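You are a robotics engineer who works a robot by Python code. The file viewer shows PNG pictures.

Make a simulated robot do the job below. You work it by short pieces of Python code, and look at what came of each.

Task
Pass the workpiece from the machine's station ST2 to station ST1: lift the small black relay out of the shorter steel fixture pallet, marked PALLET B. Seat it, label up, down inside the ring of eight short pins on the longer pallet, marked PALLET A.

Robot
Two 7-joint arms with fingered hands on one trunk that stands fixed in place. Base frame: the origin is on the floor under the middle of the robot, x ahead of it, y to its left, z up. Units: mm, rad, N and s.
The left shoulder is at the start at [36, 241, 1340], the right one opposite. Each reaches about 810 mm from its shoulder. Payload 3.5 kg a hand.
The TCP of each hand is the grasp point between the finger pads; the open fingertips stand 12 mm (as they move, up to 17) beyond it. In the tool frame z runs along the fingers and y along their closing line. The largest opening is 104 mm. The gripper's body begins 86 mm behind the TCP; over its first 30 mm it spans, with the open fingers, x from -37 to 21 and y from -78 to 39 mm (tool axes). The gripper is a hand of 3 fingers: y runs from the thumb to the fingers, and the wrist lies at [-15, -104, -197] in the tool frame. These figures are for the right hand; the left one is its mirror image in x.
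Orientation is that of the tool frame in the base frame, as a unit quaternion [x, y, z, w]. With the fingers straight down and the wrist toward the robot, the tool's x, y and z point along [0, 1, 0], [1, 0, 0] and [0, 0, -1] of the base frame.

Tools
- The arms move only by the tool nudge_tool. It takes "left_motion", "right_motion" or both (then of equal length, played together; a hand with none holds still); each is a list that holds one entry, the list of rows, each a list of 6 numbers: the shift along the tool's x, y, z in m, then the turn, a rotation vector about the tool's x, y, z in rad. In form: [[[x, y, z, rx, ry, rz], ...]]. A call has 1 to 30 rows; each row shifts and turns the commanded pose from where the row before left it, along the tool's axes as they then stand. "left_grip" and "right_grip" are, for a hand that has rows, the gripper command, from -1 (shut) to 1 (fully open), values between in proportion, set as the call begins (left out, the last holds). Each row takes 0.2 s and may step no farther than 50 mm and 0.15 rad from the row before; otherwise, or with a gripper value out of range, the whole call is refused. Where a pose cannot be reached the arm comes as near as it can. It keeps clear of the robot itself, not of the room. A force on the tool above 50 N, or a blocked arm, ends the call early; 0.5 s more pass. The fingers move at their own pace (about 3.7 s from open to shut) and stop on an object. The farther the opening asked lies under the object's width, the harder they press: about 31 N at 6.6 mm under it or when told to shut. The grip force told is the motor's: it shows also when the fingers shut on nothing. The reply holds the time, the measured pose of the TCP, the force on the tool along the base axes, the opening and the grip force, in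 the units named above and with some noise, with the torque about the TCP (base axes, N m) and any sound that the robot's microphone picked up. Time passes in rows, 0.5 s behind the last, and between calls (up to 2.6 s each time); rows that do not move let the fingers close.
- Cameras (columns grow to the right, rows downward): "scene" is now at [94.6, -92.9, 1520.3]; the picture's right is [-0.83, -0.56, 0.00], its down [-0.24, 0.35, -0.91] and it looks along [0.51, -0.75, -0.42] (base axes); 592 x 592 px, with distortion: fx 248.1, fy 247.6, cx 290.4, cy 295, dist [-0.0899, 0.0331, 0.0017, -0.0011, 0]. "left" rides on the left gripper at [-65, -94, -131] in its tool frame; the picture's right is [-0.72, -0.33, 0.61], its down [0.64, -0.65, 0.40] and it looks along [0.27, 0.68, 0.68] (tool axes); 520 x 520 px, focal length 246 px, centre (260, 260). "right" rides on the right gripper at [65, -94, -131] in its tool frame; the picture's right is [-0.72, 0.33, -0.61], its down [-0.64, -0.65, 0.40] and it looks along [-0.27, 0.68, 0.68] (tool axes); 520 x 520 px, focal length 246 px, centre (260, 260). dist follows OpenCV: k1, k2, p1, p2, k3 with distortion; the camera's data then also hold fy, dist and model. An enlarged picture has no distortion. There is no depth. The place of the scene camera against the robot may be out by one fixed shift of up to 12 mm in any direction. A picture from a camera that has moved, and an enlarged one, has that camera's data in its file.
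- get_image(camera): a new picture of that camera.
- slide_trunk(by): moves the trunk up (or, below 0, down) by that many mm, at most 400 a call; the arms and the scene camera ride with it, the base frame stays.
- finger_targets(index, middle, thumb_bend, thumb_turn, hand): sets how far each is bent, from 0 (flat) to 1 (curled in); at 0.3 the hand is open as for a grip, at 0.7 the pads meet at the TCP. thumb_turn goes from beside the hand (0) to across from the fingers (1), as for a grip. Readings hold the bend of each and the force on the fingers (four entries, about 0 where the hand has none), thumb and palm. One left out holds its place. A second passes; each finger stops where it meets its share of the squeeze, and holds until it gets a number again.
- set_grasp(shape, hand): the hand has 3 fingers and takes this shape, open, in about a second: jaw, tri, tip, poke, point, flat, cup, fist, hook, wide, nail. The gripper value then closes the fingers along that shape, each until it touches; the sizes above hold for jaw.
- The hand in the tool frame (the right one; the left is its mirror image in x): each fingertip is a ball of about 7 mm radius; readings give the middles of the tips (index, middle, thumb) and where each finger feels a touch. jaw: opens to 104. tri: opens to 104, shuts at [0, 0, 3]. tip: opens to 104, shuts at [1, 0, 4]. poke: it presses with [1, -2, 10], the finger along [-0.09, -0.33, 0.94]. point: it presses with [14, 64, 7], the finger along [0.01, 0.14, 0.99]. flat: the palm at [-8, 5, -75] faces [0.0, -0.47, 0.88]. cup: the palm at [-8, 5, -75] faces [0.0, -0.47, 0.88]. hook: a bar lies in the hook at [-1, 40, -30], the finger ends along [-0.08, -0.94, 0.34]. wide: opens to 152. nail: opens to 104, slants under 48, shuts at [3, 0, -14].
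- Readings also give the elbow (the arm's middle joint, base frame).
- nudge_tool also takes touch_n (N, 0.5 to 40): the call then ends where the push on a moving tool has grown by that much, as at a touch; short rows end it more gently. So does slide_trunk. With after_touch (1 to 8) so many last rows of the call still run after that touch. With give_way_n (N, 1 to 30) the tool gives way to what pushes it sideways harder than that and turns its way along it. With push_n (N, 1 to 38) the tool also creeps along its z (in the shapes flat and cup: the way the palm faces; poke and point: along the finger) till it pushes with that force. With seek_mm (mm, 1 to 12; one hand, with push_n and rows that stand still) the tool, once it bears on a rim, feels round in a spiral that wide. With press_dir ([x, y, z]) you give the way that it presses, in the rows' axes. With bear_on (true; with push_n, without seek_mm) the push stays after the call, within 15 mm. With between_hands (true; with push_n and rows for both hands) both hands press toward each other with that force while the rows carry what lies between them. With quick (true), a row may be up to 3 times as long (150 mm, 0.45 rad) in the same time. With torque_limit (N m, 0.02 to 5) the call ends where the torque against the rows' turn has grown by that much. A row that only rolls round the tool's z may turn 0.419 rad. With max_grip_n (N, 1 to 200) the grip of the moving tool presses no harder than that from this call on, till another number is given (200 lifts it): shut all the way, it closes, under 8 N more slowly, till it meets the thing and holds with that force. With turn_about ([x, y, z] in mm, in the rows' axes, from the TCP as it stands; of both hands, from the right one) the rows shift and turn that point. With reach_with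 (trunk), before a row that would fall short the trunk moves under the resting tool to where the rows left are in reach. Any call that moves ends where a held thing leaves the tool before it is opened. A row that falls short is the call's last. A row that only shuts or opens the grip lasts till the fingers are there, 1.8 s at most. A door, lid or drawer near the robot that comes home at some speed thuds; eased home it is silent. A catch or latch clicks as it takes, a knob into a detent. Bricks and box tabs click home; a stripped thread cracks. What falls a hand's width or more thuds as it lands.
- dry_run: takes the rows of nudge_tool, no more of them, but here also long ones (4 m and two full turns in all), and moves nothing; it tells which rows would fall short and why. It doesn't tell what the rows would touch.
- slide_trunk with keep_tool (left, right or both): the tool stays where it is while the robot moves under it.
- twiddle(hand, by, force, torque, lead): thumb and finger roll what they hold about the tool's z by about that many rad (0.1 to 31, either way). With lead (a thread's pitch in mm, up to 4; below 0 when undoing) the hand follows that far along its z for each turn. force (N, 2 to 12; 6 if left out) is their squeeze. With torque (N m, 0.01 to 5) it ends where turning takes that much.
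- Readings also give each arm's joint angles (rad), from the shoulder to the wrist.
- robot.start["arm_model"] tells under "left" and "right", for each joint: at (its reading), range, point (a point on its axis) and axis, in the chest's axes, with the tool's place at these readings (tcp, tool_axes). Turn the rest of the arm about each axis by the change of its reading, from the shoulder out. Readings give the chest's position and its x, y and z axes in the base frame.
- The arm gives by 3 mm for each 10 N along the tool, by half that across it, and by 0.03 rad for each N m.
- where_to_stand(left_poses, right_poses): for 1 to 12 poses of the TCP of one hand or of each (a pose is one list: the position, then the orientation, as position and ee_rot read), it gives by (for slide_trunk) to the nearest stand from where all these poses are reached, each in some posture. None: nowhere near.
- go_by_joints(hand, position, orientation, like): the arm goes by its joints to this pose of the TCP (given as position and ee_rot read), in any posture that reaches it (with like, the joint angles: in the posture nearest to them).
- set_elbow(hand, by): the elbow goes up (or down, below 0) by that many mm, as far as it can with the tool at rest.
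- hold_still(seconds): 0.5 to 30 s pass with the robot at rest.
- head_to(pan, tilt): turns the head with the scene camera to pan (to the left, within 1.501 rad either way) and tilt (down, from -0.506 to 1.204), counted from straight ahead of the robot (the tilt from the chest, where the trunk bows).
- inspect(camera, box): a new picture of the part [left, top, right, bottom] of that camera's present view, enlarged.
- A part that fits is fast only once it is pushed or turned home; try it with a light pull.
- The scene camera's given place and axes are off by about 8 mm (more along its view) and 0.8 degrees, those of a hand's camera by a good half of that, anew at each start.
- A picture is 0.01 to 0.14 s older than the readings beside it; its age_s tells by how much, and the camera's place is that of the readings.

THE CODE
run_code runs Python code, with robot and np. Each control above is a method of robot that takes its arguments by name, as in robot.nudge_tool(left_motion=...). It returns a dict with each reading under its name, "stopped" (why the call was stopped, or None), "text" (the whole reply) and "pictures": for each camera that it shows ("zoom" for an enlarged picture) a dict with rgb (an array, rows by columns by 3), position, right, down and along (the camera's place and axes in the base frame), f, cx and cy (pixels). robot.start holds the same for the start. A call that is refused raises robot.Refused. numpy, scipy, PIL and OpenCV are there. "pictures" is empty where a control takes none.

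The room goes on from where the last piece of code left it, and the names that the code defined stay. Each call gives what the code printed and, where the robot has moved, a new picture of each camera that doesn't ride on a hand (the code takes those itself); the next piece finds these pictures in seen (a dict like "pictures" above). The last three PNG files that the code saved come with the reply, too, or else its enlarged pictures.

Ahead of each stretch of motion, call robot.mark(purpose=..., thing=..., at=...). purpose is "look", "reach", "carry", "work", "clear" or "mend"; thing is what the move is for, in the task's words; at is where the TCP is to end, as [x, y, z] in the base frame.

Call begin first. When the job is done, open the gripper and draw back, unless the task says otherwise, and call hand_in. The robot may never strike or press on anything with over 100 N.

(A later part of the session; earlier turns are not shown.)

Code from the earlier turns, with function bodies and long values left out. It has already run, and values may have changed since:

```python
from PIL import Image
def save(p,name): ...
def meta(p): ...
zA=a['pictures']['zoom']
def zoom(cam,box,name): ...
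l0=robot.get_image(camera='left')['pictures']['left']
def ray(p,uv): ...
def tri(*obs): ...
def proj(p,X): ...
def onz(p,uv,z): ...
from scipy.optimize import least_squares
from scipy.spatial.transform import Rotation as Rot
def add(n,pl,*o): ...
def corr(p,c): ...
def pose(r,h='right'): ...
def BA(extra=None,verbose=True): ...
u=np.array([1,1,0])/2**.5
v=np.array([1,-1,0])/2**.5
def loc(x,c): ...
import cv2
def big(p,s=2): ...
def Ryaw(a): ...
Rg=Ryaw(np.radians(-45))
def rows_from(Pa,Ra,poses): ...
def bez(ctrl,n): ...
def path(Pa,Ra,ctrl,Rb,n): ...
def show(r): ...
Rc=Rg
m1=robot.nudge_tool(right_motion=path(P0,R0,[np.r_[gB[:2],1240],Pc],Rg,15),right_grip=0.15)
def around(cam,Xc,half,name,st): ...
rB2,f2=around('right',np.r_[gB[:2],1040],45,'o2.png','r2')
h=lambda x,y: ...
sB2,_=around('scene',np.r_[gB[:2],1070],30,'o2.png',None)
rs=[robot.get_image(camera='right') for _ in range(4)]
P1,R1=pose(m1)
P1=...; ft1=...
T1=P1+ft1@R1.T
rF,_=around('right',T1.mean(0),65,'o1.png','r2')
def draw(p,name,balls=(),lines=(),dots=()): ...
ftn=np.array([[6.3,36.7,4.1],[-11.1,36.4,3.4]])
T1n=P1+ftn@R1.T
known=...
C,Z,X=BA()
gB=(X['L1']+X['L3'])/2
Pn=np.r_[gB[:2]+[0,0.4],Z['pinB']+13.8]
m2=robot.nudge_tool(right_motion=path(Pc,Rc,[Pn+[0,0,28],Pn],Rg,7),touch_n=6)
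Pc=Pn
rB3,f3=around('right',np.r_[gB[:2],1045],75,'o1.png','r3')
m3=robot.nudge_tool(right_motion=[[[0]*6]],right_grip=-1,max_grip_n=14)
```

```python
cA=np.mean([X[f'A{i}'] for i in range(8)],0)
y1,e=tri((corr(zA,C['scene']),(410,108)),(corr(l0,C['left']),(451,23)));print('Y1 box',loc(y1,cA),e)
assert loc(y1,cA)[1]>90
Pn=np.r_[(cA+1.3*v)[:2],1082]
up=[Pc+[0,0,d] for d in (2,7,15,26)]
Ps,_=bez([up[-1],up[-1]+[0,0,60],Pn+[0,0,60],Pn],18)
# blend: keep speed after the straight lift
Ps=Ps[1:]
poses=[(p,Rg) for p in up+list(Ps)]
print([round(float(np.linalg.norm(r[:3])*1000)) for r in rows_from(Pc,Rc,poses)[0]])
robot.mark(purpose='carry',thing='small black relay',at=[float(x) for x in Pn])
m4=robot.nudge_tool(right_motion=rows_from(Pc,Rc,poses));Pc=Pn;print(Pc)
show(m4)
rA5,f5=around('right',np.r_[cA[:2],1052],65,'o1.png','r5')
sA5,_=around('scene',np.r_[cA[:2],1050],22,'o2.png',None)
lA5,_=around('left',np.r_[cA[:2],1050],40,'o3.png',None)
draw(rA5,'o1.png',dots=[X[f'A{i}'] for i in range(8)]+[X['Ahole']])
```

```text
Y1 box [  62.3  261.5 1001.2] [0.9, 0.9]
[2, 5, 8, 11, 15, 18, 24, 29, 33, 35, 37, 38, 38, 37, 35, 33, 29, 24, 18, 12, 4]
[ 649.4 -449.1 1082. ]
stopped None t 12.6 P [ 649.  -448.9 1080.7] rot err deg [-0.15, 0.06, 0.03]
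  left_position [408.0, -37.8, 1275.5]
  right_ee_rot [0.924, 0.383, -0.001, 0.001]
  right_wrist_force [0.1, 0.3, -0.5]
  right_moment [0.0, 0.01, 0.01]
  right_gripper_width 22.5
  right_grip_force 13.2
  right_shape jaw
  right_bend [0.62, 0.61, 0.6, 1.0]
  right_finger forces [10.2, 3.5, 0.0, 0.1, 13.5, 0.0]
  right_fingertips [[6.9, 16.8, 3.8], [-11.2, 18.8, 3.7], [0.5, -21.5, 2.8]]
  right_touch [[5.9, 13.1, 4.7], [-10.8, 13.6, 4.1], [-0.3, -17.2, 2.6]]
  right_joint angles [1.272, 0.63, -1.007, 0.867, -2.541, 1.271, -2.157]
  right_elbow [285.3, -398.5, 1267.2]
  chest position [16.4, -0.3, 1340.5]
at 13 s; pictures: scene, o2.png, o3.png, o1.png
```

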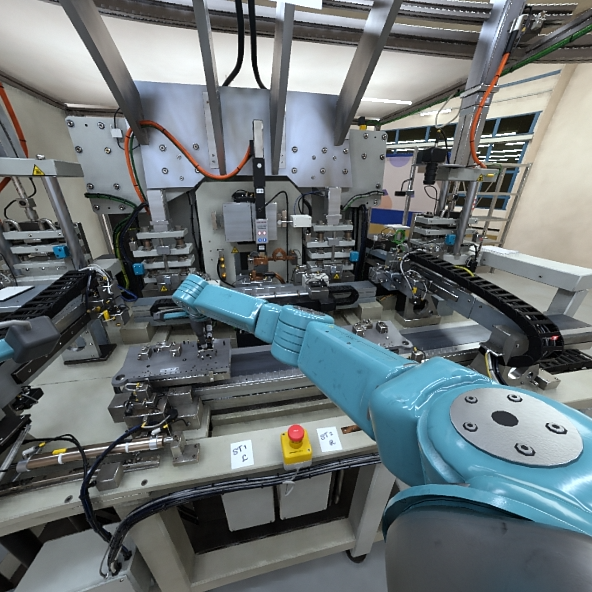

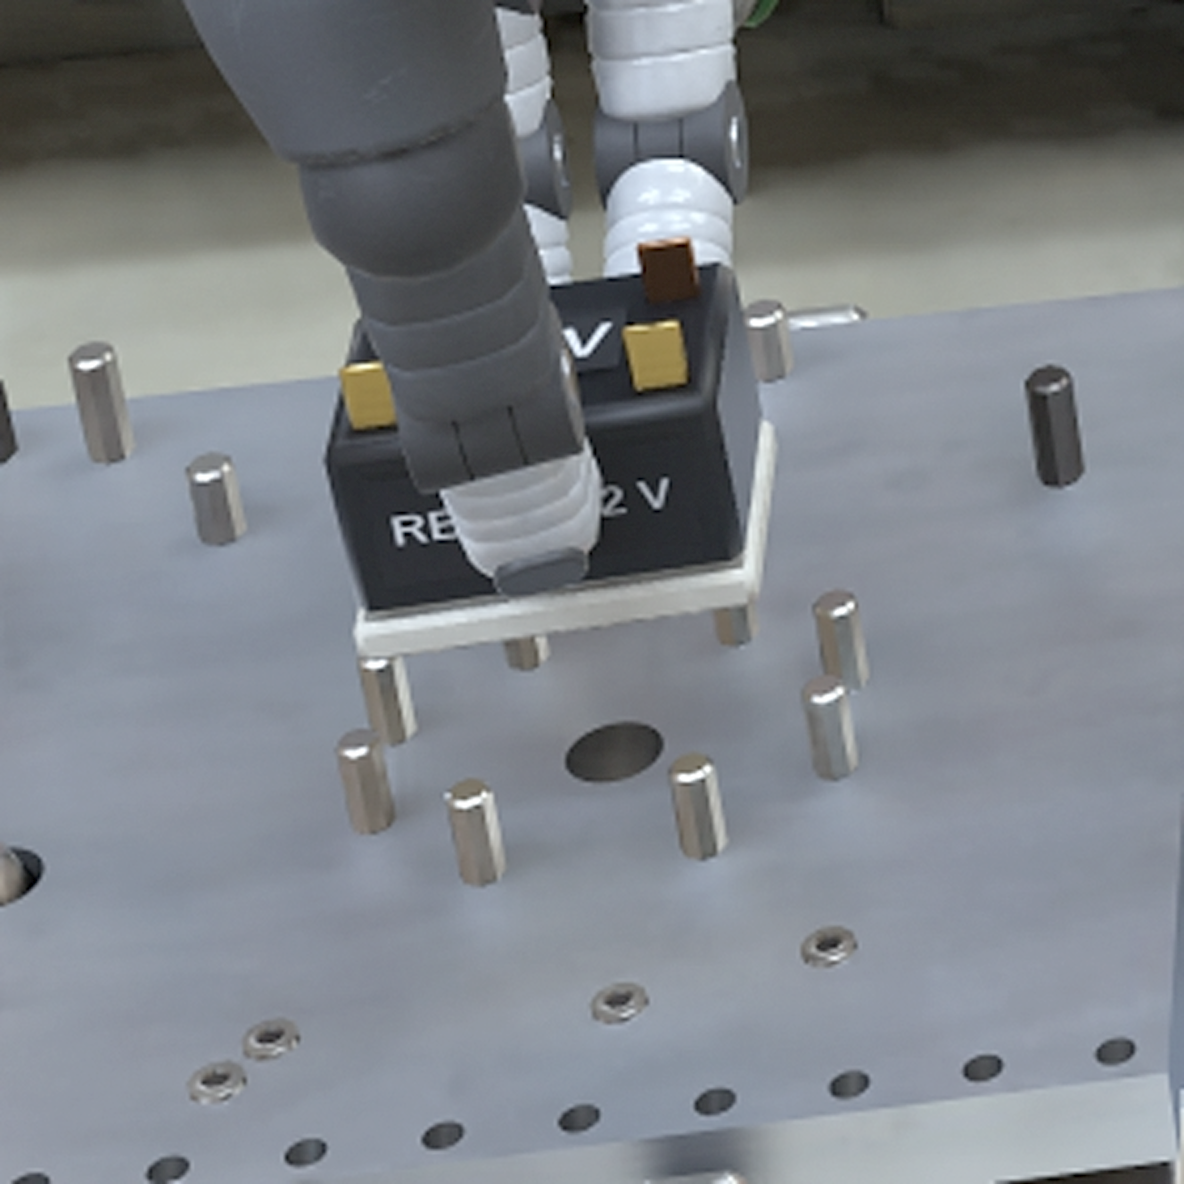

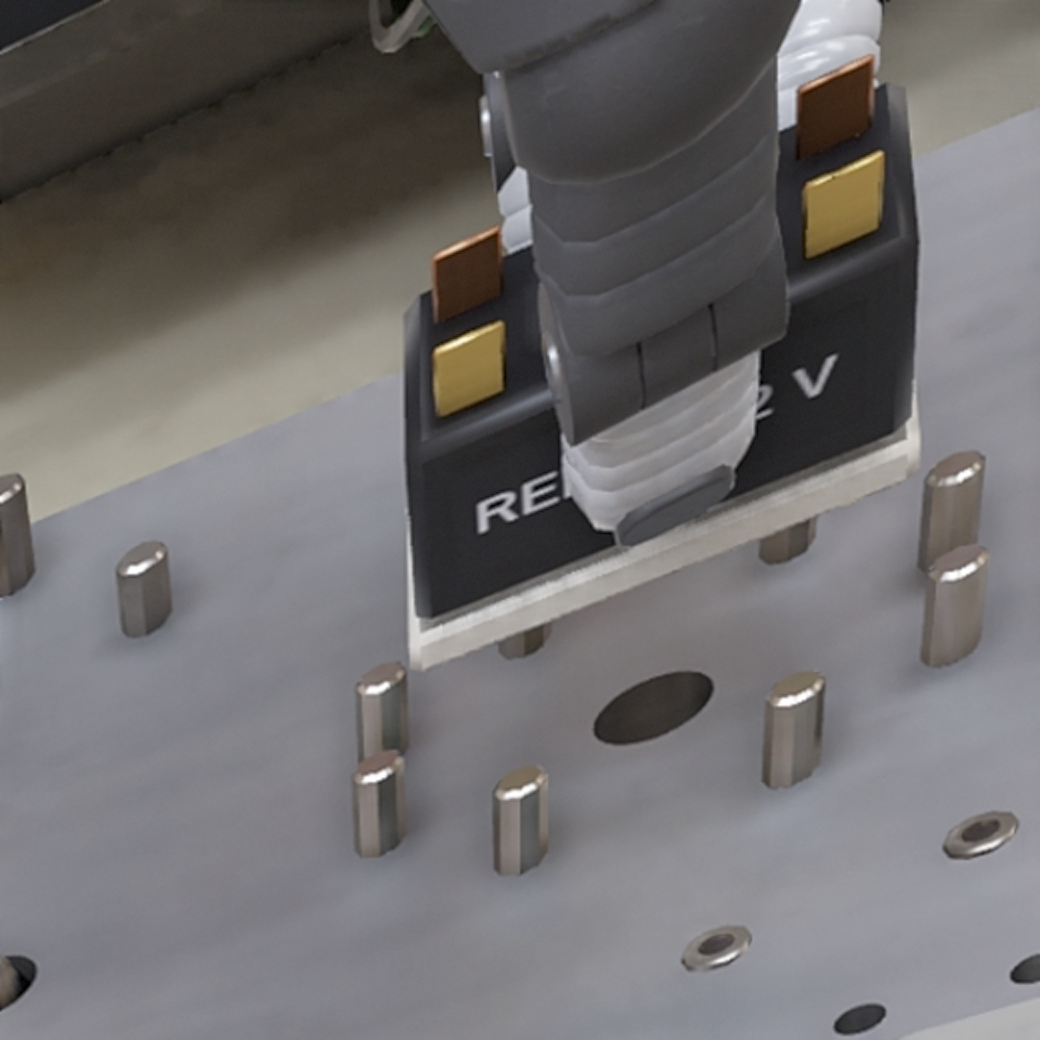

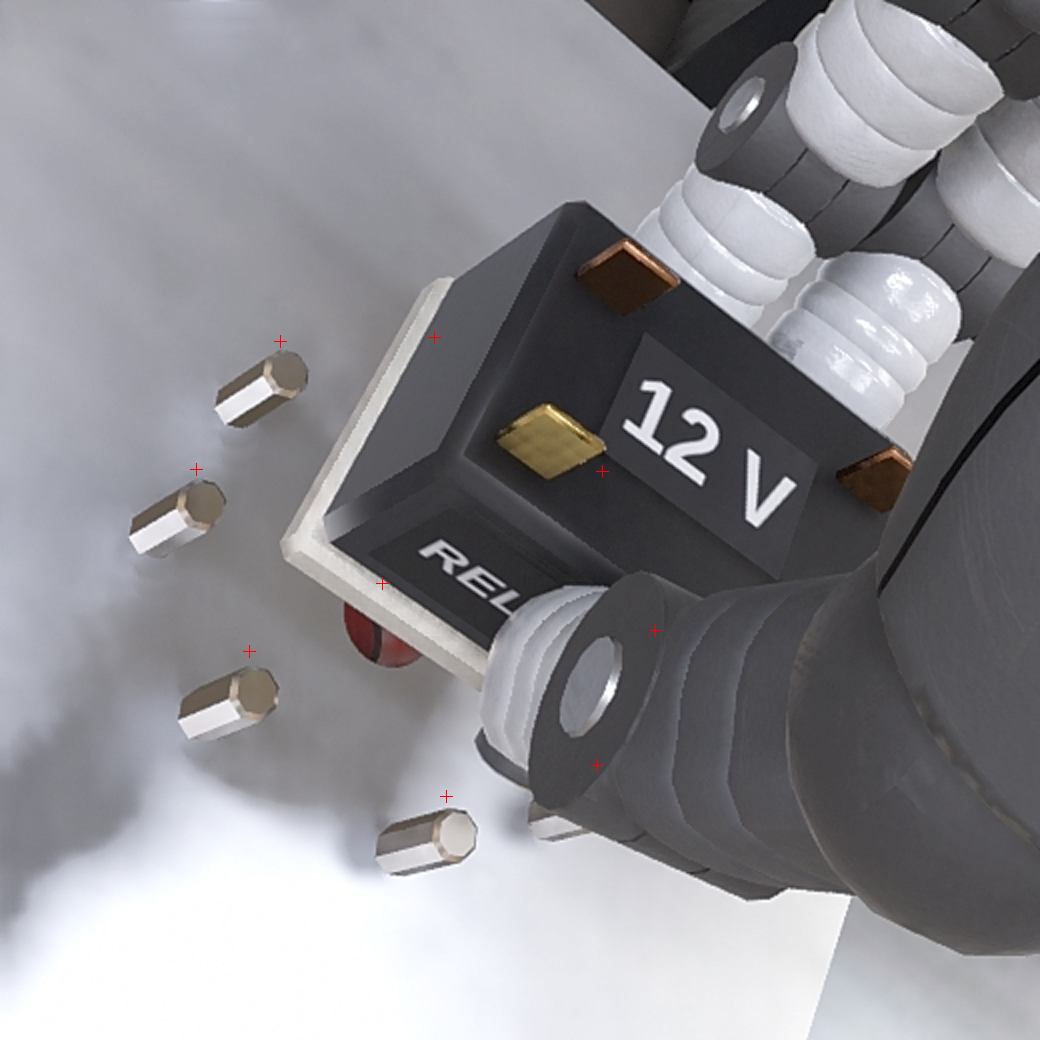

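```python
Mw=np.stack([u,v,[0,0,1.]],1)   # local (u,v,z) -> base
oA=np.r_[cA[:2],Z['A']]
# relay model from the close view rB2
q=corr(rB2,C['right']+C['r2']);oB=np.r_[gB[:2],Z['pinB']-11.5]
mod={}
for n,uv,z in [('t0a',h(320,443),'tab'),('t0b',h(394,496),'tab'),('t2a',h(453,230),'tab'),('t2b',h(521,282),'tab'),('t3a',h(792,490),'tab'),('t3b',h(855,539),'tab'),('La',h(488,338),'top'),('Lb',h(708,503),'top'),('Lc',h(636,652),'top')]:
    mod[n]=Mw.T@(onz(q,uv,Z[z])-oB);print(n,mod[n])
mod['t1a']=mod['t0a']+mod['t3a']-mod['t2a'];mod['t1b']=mod['t0b']+mod['t3b']-mod['t2b']
def fit(views):
    def f(x):
        r=[];Rr=Rot.from_rotvec(x[3:6]).as_matrix()
        for i,(p,ring,rel) in enumerate(views):
            c=x[6+6*i:12+6*i];q=corr(p,C[p['cam']]+c);r+=list(c[:3]/3)+list(c[3:]/0.003)
            for n,uv in ring.items(): r+=list(proj(q,X[n])-h(*uv))
            for n,uv in rel.items(): r+=list(proj(q,oA+Mw@x[:3]+Rr@Mw@mod[n])-h(*uv))
        return np.array(r)
    s=least_squares(f,np.r_[0,0,25,np.zeros(3+6*len(views))],x_scale='jac')
    sd=np.sqrt(np.diag(np.linalg.inv(s.jac.T@s.jac)))
    print('relay bottom centre (u,v,z)',s.x[:3].round(2).tolist(),'rot deg about u,v,z',np.degrees(Mw.T@s.x[3:6]).round(2).tolist(),'sd',sd[:3].round(2).tolist(),np.degrees(sd[3:6]).round(2).tolist(),'max res',np.abs(s.fun).max().round(1))
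    return s.x
V5=[(rA5,{'A0':(288,372),'A1':(205,502),'A2':(257,690),'A3':(457,834)},{'t0a':(548,403),'t0b':(606,445),'t2a':(626,239),'t2b':(679,281),'t3a':(892,446),'La':(645,332),'Lb':(818,464),'Lc':(779,579)}),
(sA5,{'A1':(359,743),'A2':(471,792),'A3':(692,767),'A4':(825,689),'A5':(836,602),'Ahole':(614,752),'As1':(620,1000),'As2':(829,944),'As3':(271,1038),'As4':(217,1081)},{'t1a':(624,326),'t1b':(680,320),'t3a':(638,243),'t3b':(691,238),'t0a':(340,366)}),
(lA5,{'A0':(382,677),'A1':(379,765),'A2':(521,780),'A3':(796,687),'A4':(958,560),'A5':(955,466),'Ahole':(654,707),'As1':(717,945),'As2':(981,831)},{'t0a':(434,347),'t0b':(504,321),'t2a':(433,254),'t2b':(500,228),'t1a':(804,180),'t1b':(884,151),'t3a':(797,86),'t3b':(873,56)})]
x5=fit(V5);_=fit(V5[:1]);_=fit(V5[1:])
uA=(X['A0']+X['A1']-X['A4']-X['A5'])/2; vA=(X['A6']+X['A7']-X['A2']-X['A3'])/2
print(np.degrees([np.arctan2(a[1],a[0]) for a in (uA,vA)]).tolist())
# base plate corners as seen by the hand camera
q=corr(rA5,C['right']+x5[6:12])
for uv,dz in [((281,542),1),((287,560),1),((480,690),1),((436,280),4)]: print(Mw.T@(onz(q,h(*uv),oA[2]+x5[2]+dz)-oA))
```

```text
t0a [ 18.2 -10.6  36.1]
t0b [ 12.3 -10.6  36.1]
t2a [18.1  6.5 36.1]
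t2b [12.3  6.6 36.1]
t3a [-12.    6.6  36.1]
t3b [-17.9   6.5  36.1]
La [10.1  5.9 28.6]
Lb [-9.9  6.  28.6]
Lc [-10.1  -5.9  28.6]
relay bottom centre (u,v,z) [0.66, -0.17, 28.13] rot deg about u,v,z [1.47, -1.22, 1.79] sd [0.19, 0.34, 0.25] [0.29, 0.34, 0.23] max res 2.0
relay bottom centre (u,v,z) [0.54, 0.34, 27.47] rot deg about u,v,z [0.92, -1.35, 1.61] sd [0.63, 0.83, 1.12] [0.54, 0.57, 0.35] max res 0.9
relay bottom centre (u,v,z) [0.66, -0.64, 28.43] rot deg about u,v,z [1.68, -1.07, 1.9] sd [0.23, 0.96, 0.63] [0.37, 0.46, 0.34] max res 1.8
[45.16395879375382, -45.07861293556349]
[ 22.  -15.1  29.1]
[ 20.8 -16.1  29.1]
[ -0.6 -15.2  29.1]
[23.1 13.5 32.1]
at 13 s; pictures: none, as the robot has not moved
```

```python
w=-(Mw@np.radians([1.25,-1.15,1.7]));dR=Rot.from_rotvec(w).as_matrix()
arm=np.array([0,0,-26.])-1.3*v
d=Mw@np.array([-0.65,0.1,14.5-28.1])-(dR@arm-arm)
Pn=Pc+d;Rn=dR@Rc
robot.mark(purpose='carry',thing='small black relay',at=[float(x) for x in Pn])
m5=robot.nudge_tool(right_motion=path(Pc,Rc,[Pn],Rn,4),touch_n=4);Pc,Rc=Pn,Rn;print(Pc)
show(m5)
rA6,f6=around('right',np.r_[cA[:2],1048],65,'o1.png','r6')
sA6,_=around('scene',np.r_[cA[:2],1050],22,'o2.png',None)
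lA6,_=around('left',np.r_[cA[:2],1050],40,'o3.png',None)
```

```text
[ 648.2 -449.7 1068.4]
stopped None t 13.7 P [ 648.5 -449.5 1068.2] rot err deg [-0.21, -1.58, -1.46]
  left_position [408.1, -37.8, 1275.2]
  right_ee_rot [0.929, 0.371, 0.012, 0.007]
  right_wrist_force [-1.1, 0.2, -0.7]
  right_moment [-0.02, 0.02, 0.0]
  right_gripper_width 22.5
  right_grip_force 14.4
  right_shape jaw
  right_bend [0.62, 0.61, 0.6, 1.0]
  right_finger forces [10.1, 3.4, 0.0, 0.0, 13.6, 0.1]
  right_fingertips [[6.9, 16.8, 3.8], [-11.2, 18.8, 3.7], [0.5, -21.5, 2.8]]
  right_touch [[5.6, 13.0, 3.4], [-11.1, 13.0, 4.1], [-0.2, -16.3, 3.3]]
  right_joint angles [1.236, 0.641, -1.011, 0.897, -2.569, 1.244, -2.087]
  right_elbow [279.2, -398.5, 1259.5]
  chest position [16.4, -0.4, 1340.4]
at 14 s; pictures: scene, o1.png, o2.png, o3.png
```

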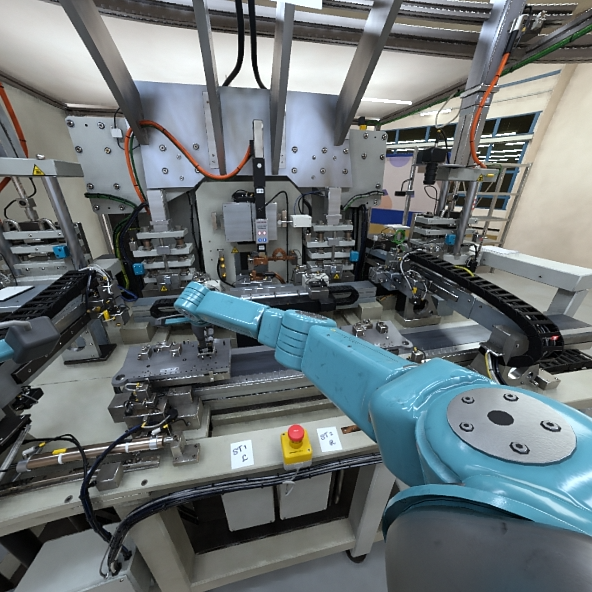

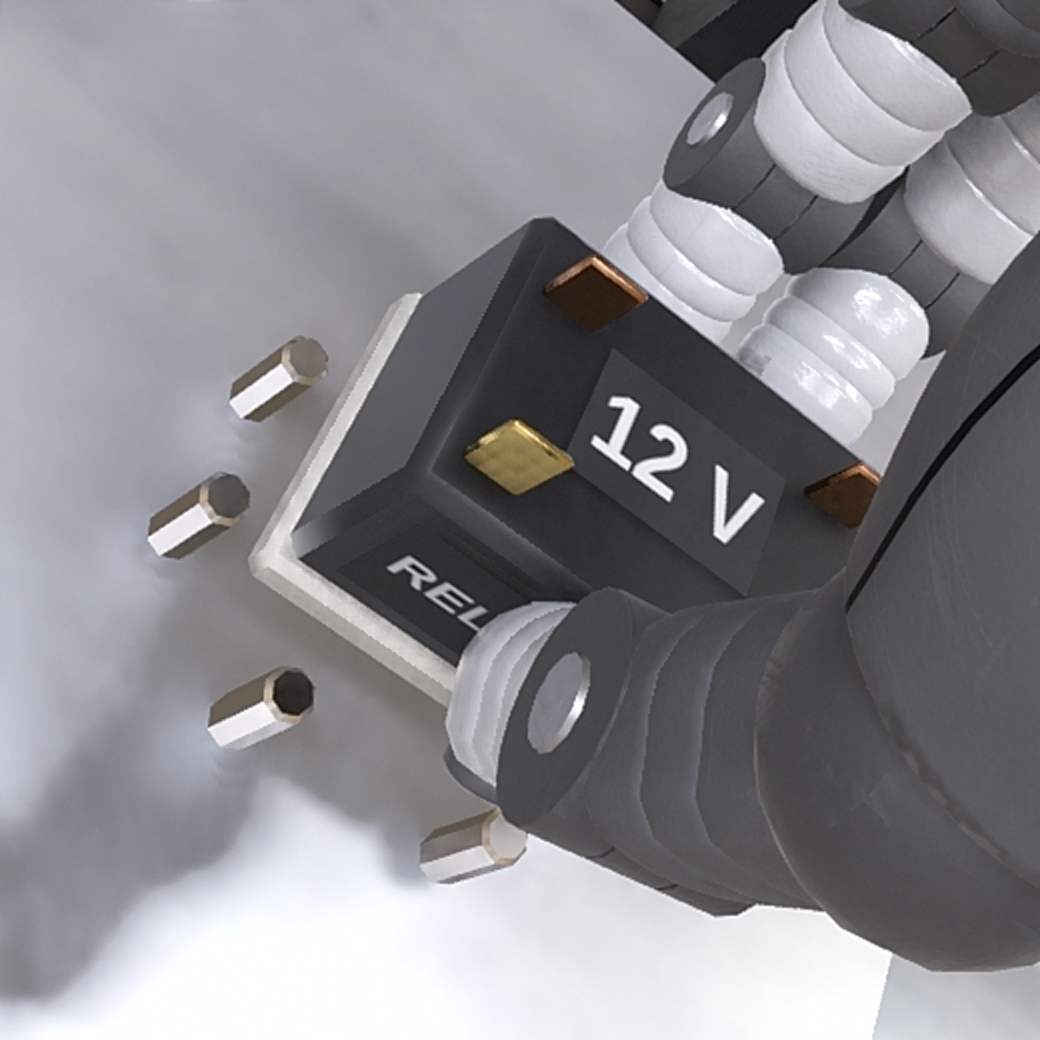

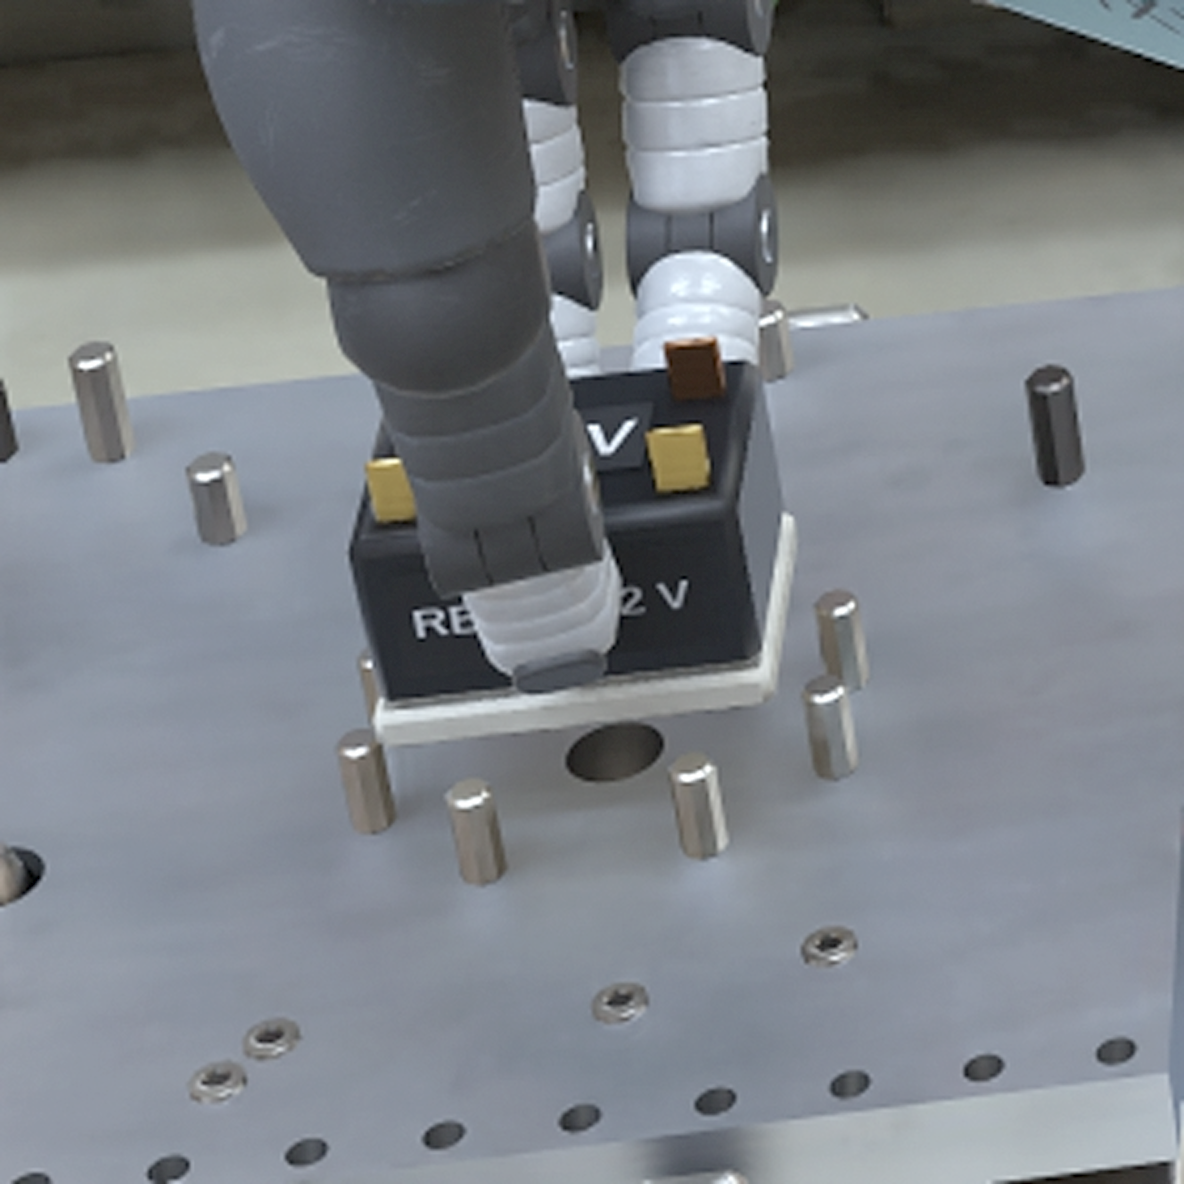

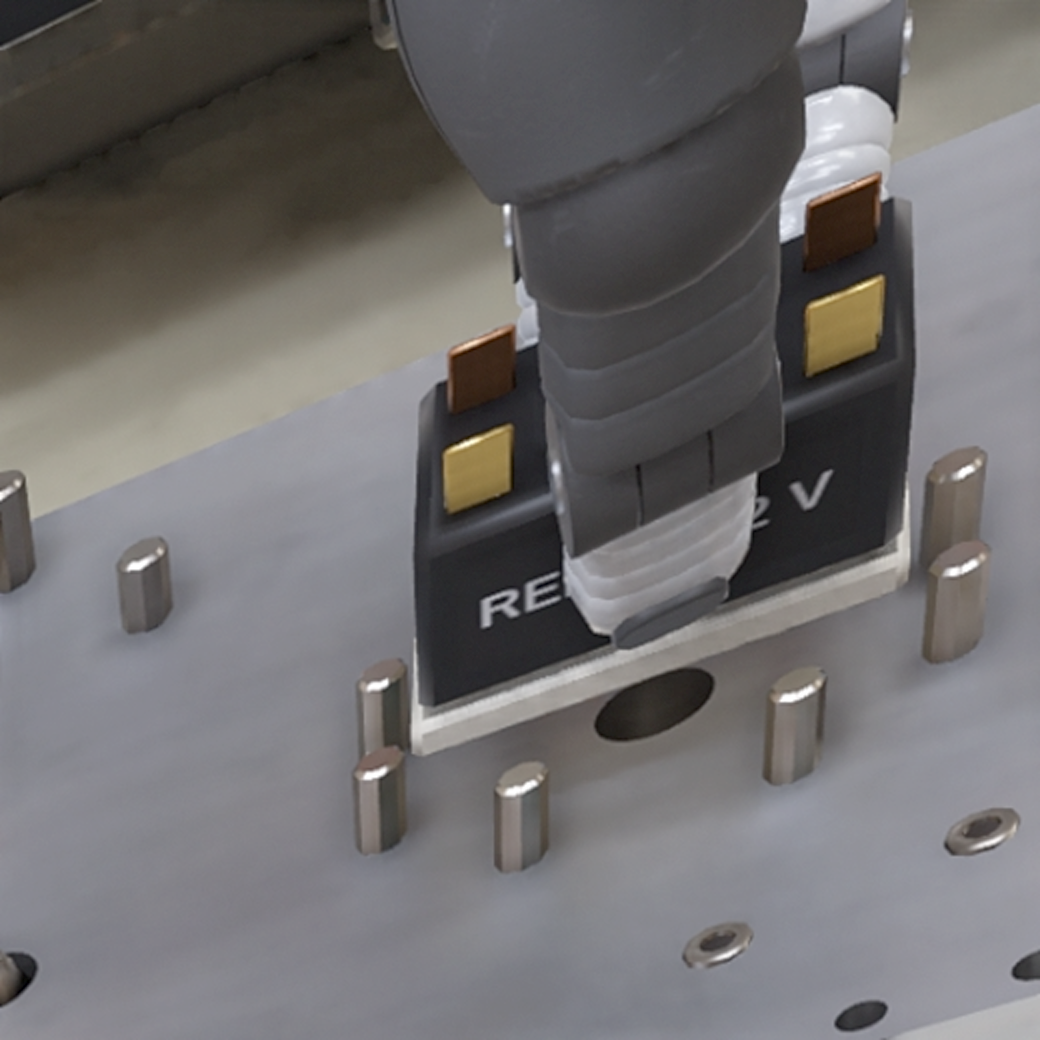

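```python
sh=lambda D,a,b:{k:(x+a,y+b) for k,(x,y) in D.items()}
V6=[(rA6,{'A0':(308,359),'A1':(228,495),'A2':(293,691),'A3':(506,839)},sh(V5[0][2],-32,16)),
(sA6,V5[1][1],{'t1a':(646,430),'t1b':(703,425),'t3a':(664,342),'t3b':(718,339),'t0a':(365,462)}),
(lA6,sh(V5[2][1],1,-3.5),{'t0a':(444,448),'t0b':(513,424),'t2a':(448,349),'t2b':(515,325),'t1a':(806,303),'t1b':(885,275),'t3a':(806,201),'t3b':(881,173)})]
x6=fit(V6);_=fit(V6[:1]);_=fit(V6[1:])
q=corr(rA6,C['right']+x6[6:12])
for uv,dz in [((249,558),1),((255,576),1),((448,706),1),((404,296),4)]: print(Mw.T@(onz(q,h(*uv),oA[2]+x6[2]+dz)-oA))
qs=corr(sA6,C['scene']+x6[12:18]);ql=corr(lA6,C['left']+x6[18:24])
for qq,uvs in [(qs,[(386,746),(762,703)]),(ql,[(424,756),(895,591)])]:
    print([Mw.T@(onz(qq,h(*uv),oA[2]+x6[2]+1)-oA) for uv in uvs])
```

```text
relay bottom centre (u,v,z) [0.5, 0.78, 14.68] rot deg about u,v,z [-0.01, -0.09, 0.15] sd [0.19, 0.32, 0.22] [0.3, 0.35, 0.24] max res 1.6
relay bottom centre (u,v,z) [0.31, 1.36, 13.77] rot deg about u,v,z [-0.38, -0.17, 0.1] sd [0.62, 0.82, 1.05] [0.54, 0.57, 0.35] max res 1.2
relay bottom centre (u,v,z) [0.47, 0.23, 15.09] rot deg about u,v,z [0.12, 0.03, 0.14] sd [0.25, 0.88, 0.59] [0.39, 0.48, 0.35] max res 1.1
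[ 22.3 -13.6  15.7]
[ 21.  -14.7  15.7]
[ -0.2 -14.5  15.7]
[22.3 15.4 18.7]
[array([ 21.2, -14.8,  15.7]), array([-19.9, -14.8,  15.7])]
[array([ 21.1, -15.2,  15.7]), array([-20.1, -15.1,  15.7])]
at 14 s; pictures: none, as the robot has not moved
```

```python
dxy=Mw@np.array([-0.45,-0.7,0])
poses=[(Pc+dxy*k+[0,0,-z],Rc) for k,z in [(0.7,1),(1,2.5),(1,4.5),(1,7),(1,9.5),(1,11.5),(1,13),(1,14.2),(1,15.2),(1,16),(1,16.7)]]
robot.mark(purpose='carry',thing='small black relay',at=[float(x) for x in Pc+dxy+[0,0,-15]])
m6=robot.nudge_tool(right_motion=rows_from(Pc,Rc,poses),touch_n=4)
show(m6);print([l for l in m6['text'].splitlines() if not l.startswith(('left','right'))])
rA7,f7=around('right',np.r_[cA[:2],1042],65,'o1.png','r7')
sA7,_=around('scene',np.r_[cA[:2],1050],22,'o2.png',None)
lA7,_=around('left',np.r_[cA[:2],1050],40,'o3.png',None)
```

```text
stopped None t 16.1 P [ 647.3 -448.7 1052.8] rot err deg [-0.28, -1.73, -1.42]
  left_position [407.8, -37.6, 1275.3]
  right_ee_rot [0.928, 0.371, 0.013, 0.008]
  right_wrist_force [1.4, 0.2, 3.4]
  right_moment [0.01, -0.01, -0.03]
  right_gripper_width 22.5
  right_grip_force 14.0
  right_shape jaw
  right_bend [0.62, 0.61, 0.6, 1.0]
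  right_finger forces [10.8, 3.8, 0.1, 0.1, 13.6, 0.0]
  right_fingertips [[6.9, 16.8, 3.8], [-11.2, 18.8, 3.7], [0.5, -21.5, 2.8]]
  right_touch [[6.0, 13.6, 4.1], [-11.2, 12.1, 3.7], [0.1, -16.6, 3.0]]
  right_joint angles [1.215, 0.634, -1.019, 0.88, -2.574, 1.213, -2.072]
  right_elbow [279.6, -397.4, 1252.3]
  chest position [16.1, -0.2, 1340.5]
['t: 16.1', 'trunk travel left (down, up): [-435.0, 319.0]', 'chest position: [16.1, -0.2, 1340.5]', 'chest axes: [[0.999, 0.0, -0.0447], [0.0, 1.0, -0.0001], [0.0447, 0.0001, 0.999]]', 'head pan, tilt: [-0.97, 0.435]']
at 16 s; pictures: scene, o1.png, o2.png, o3.png
```

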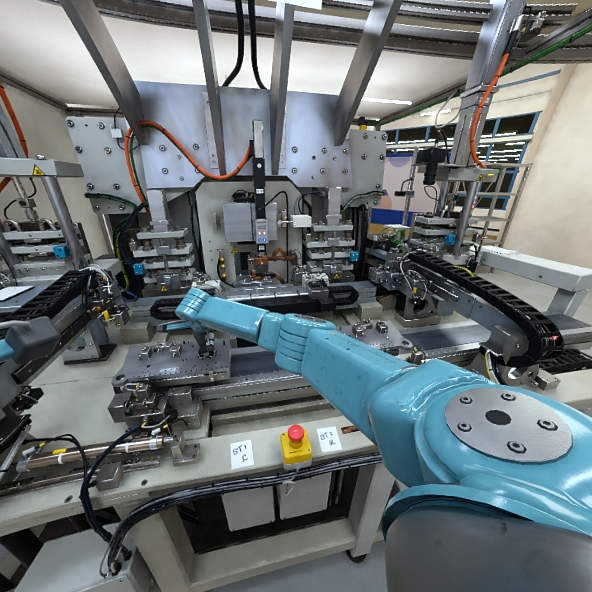

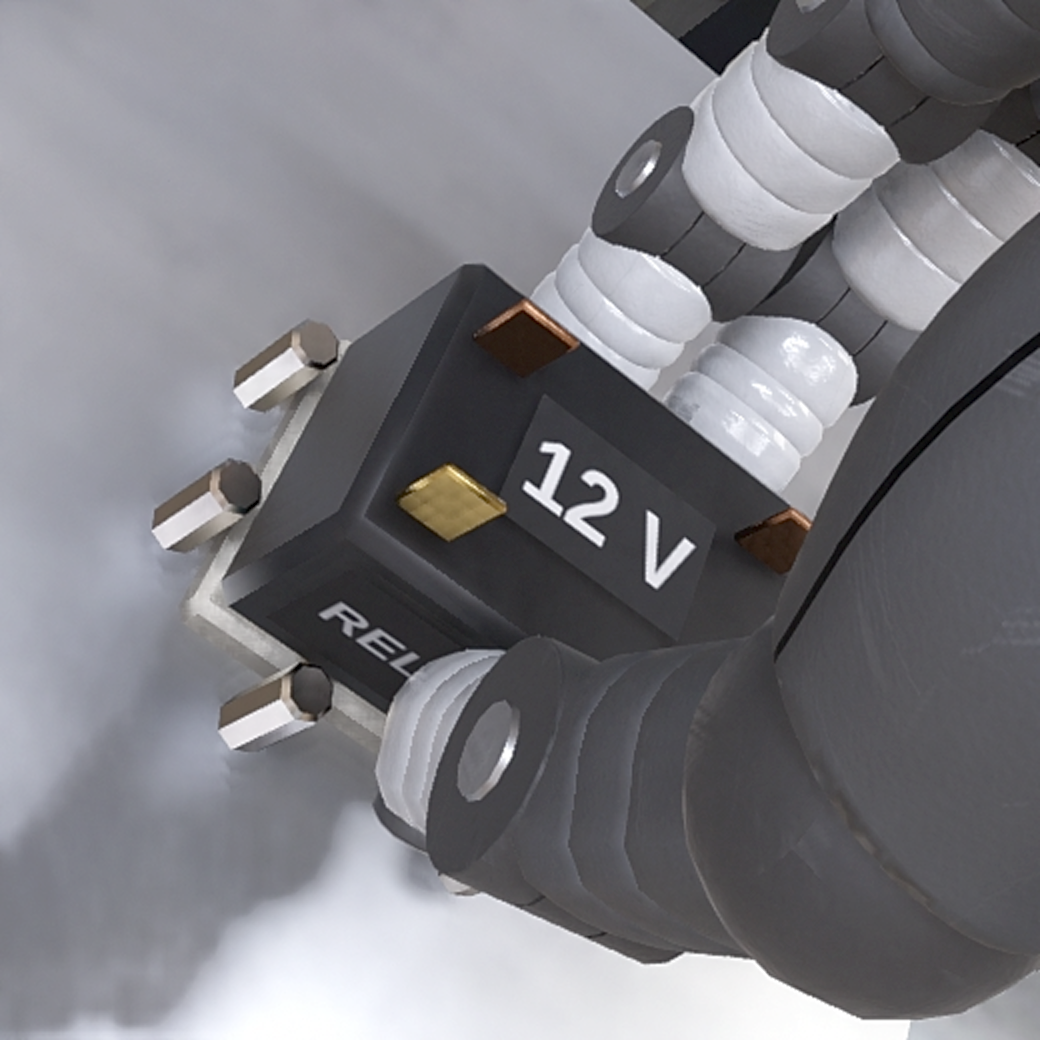

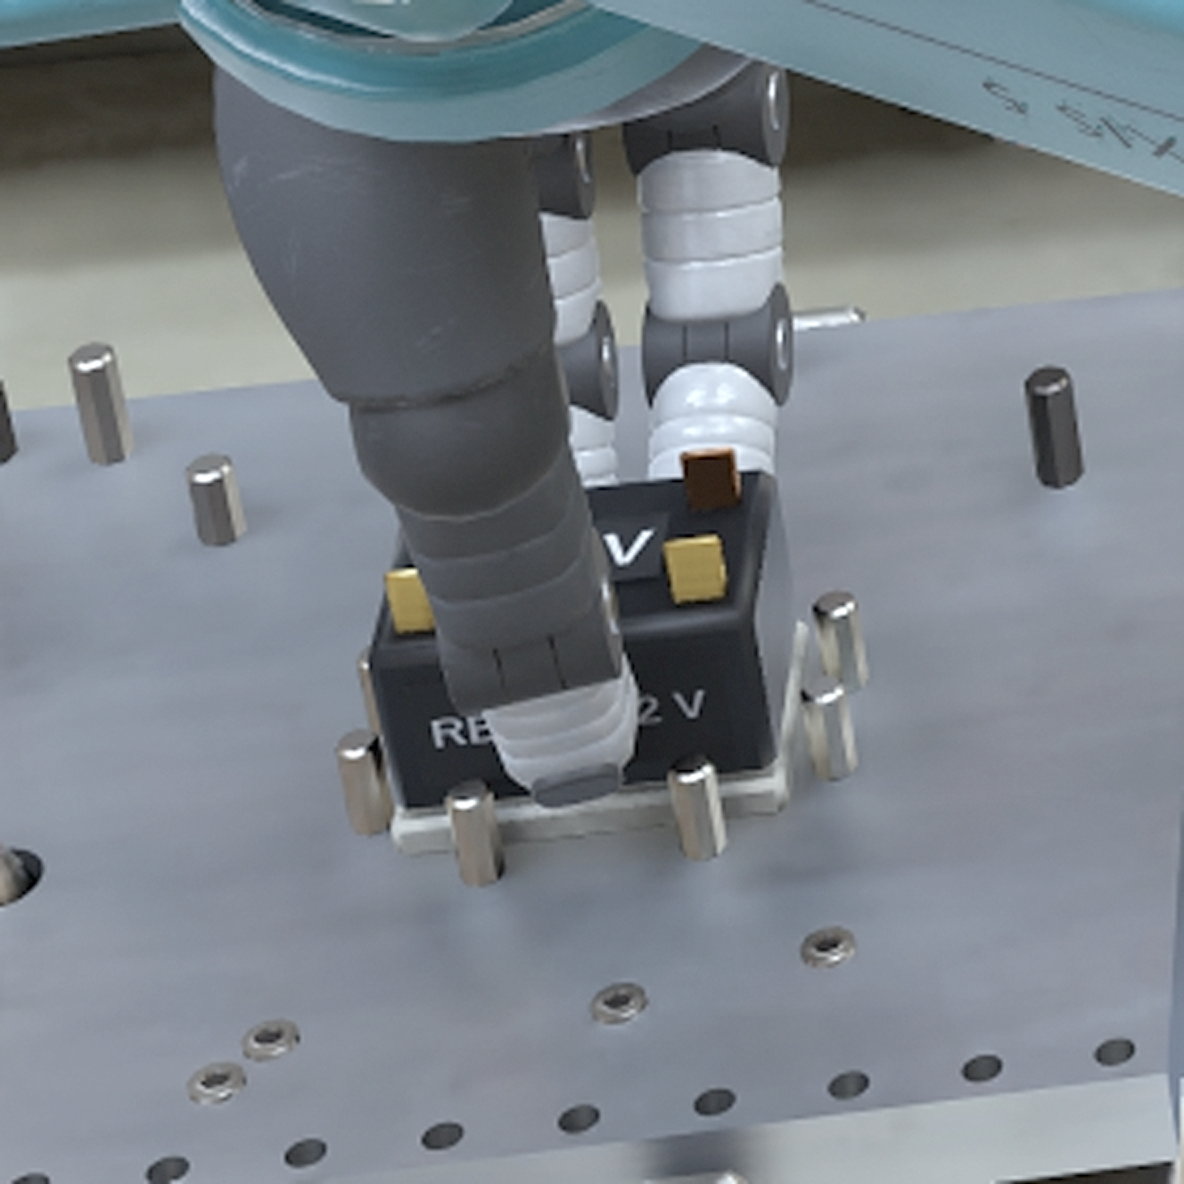

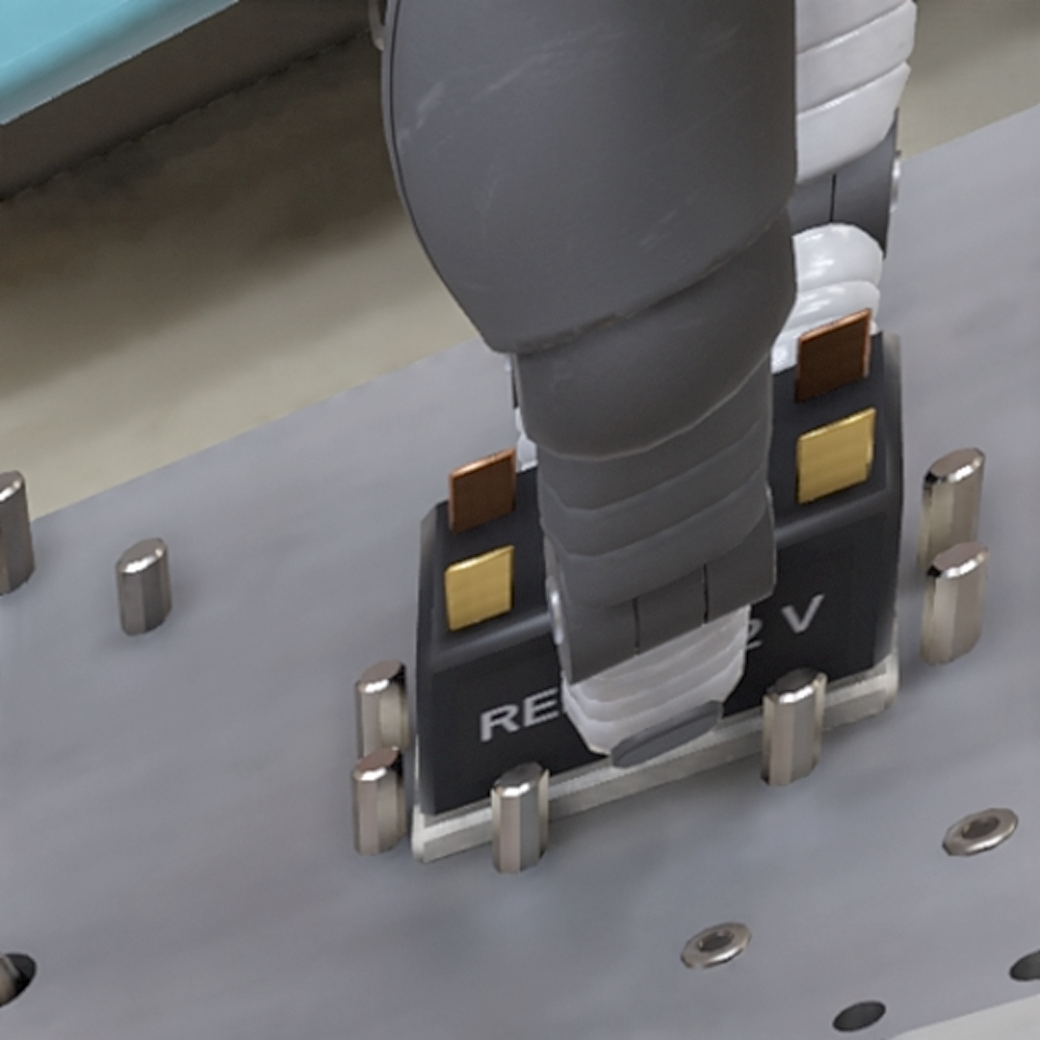

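```python
Pc=poses[-1][0]
V7=[(rA7,{'A0':(317,344),'A1':(238,486),'A2':(310,689)},sh(V5[0][2],-100,63)),
(sA7,sh(V5[1][1],-1,1),{'t1a':(664,540),'t1b':(720,535),'t3a':(681,453),'t3b':(734,449),'t0a':(385,572)}),
(lA7,sh(V5[2][1],-1,-2.5),{'t0a':(445,569),'t0b':(514,546),'t2a':(449,472),'t2b':(515,449),'t1a':(798,435),'t1b':(875,408),'t3a':(797,336),'t3b':(871,308)})]
x7=fit(V7)
assert abs(x7[2])<1.0 and np.abs(np.degrees(x7[3:6])).max()<1.5
Pn=Pc+[0,0,150]-90*v
robot.mark(purpose='clear',thing='small black relay',at=[float(x) for x in Pn])
m7=robot.nudge_tool(right_motion=[[[0]*6]],right_grip=0.05)
print(m7['stopped'],m7['right_gripper_width'],m7['right_finger forces'],m7['right_wrist_force'])
assert m7['right_gripper_width']>42
m8=robot.nudge_tool(right_motion=path(Pc,Rc,[Pc+[0,0,70],Pc+[0,0,120],Pn],Rg,9),right_grip=1);Pc,Rc=Pn,Rg
show(m8)
rA8,f8=around('right',np.r_[cA[:2],1042],35,'o1.png','r8')
sA8,_=around('scene',np.r_[cA[:2],1050],22,'o2.png',None)
lA8,_=around('left',np.r_[cA[:2],1050],40,'o3.png',None)
```

```text
relay bottom centre (u,v,z) [0.45, -0.3, 0.17] rot deg about u,v,z [0.27, 0.03, 0.21] sd [0.2, 0.31, 0.22] [0.31, 0.36, 0.24] max res 1.2
None 54.5 [0.1, 0.0, 0.0, 0.0, 0.1, 0.1] [-0.3, -0.2, 0.2]
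stopped None t 19.9 P [ 583.1 -386.  1201. ] rot err deg [-0.06, -0.15, 0.03]
  left_position [408.1, -37.6, 1275.1]
  right_ee_rot [0.924, 0.383, 0.001, 0.001]
  right_wrist_force [-0.6, -1.0, -0.7]
  right_moment [-0.03, 0.02, 0.02]
  right_gripper_width 102.9
  right_grip_force 0.0
  right_shape jaw
  right_bend [0.31, 0.3, 0.3, 0.97]
  right_finger forces [0.0, 0.1, 0.1, 0.1, 0.1, 0.0]
  right_fingertips [[5.9, 56.2, 3.2], [-10.7, 59.0, 3.5], [-0.6, -59.7, 2.5]]
  right_joint angles [1.381, 0.794, -0.993, 1.449, -2.438, 1.742, -1.974]
  right_elbow [258.8, -439.2, 1301.7]
  chest position [16.4, 1.4, 1341.2]
at 20 s; pictures: scene, o1.png, o2.png, o3.png
```

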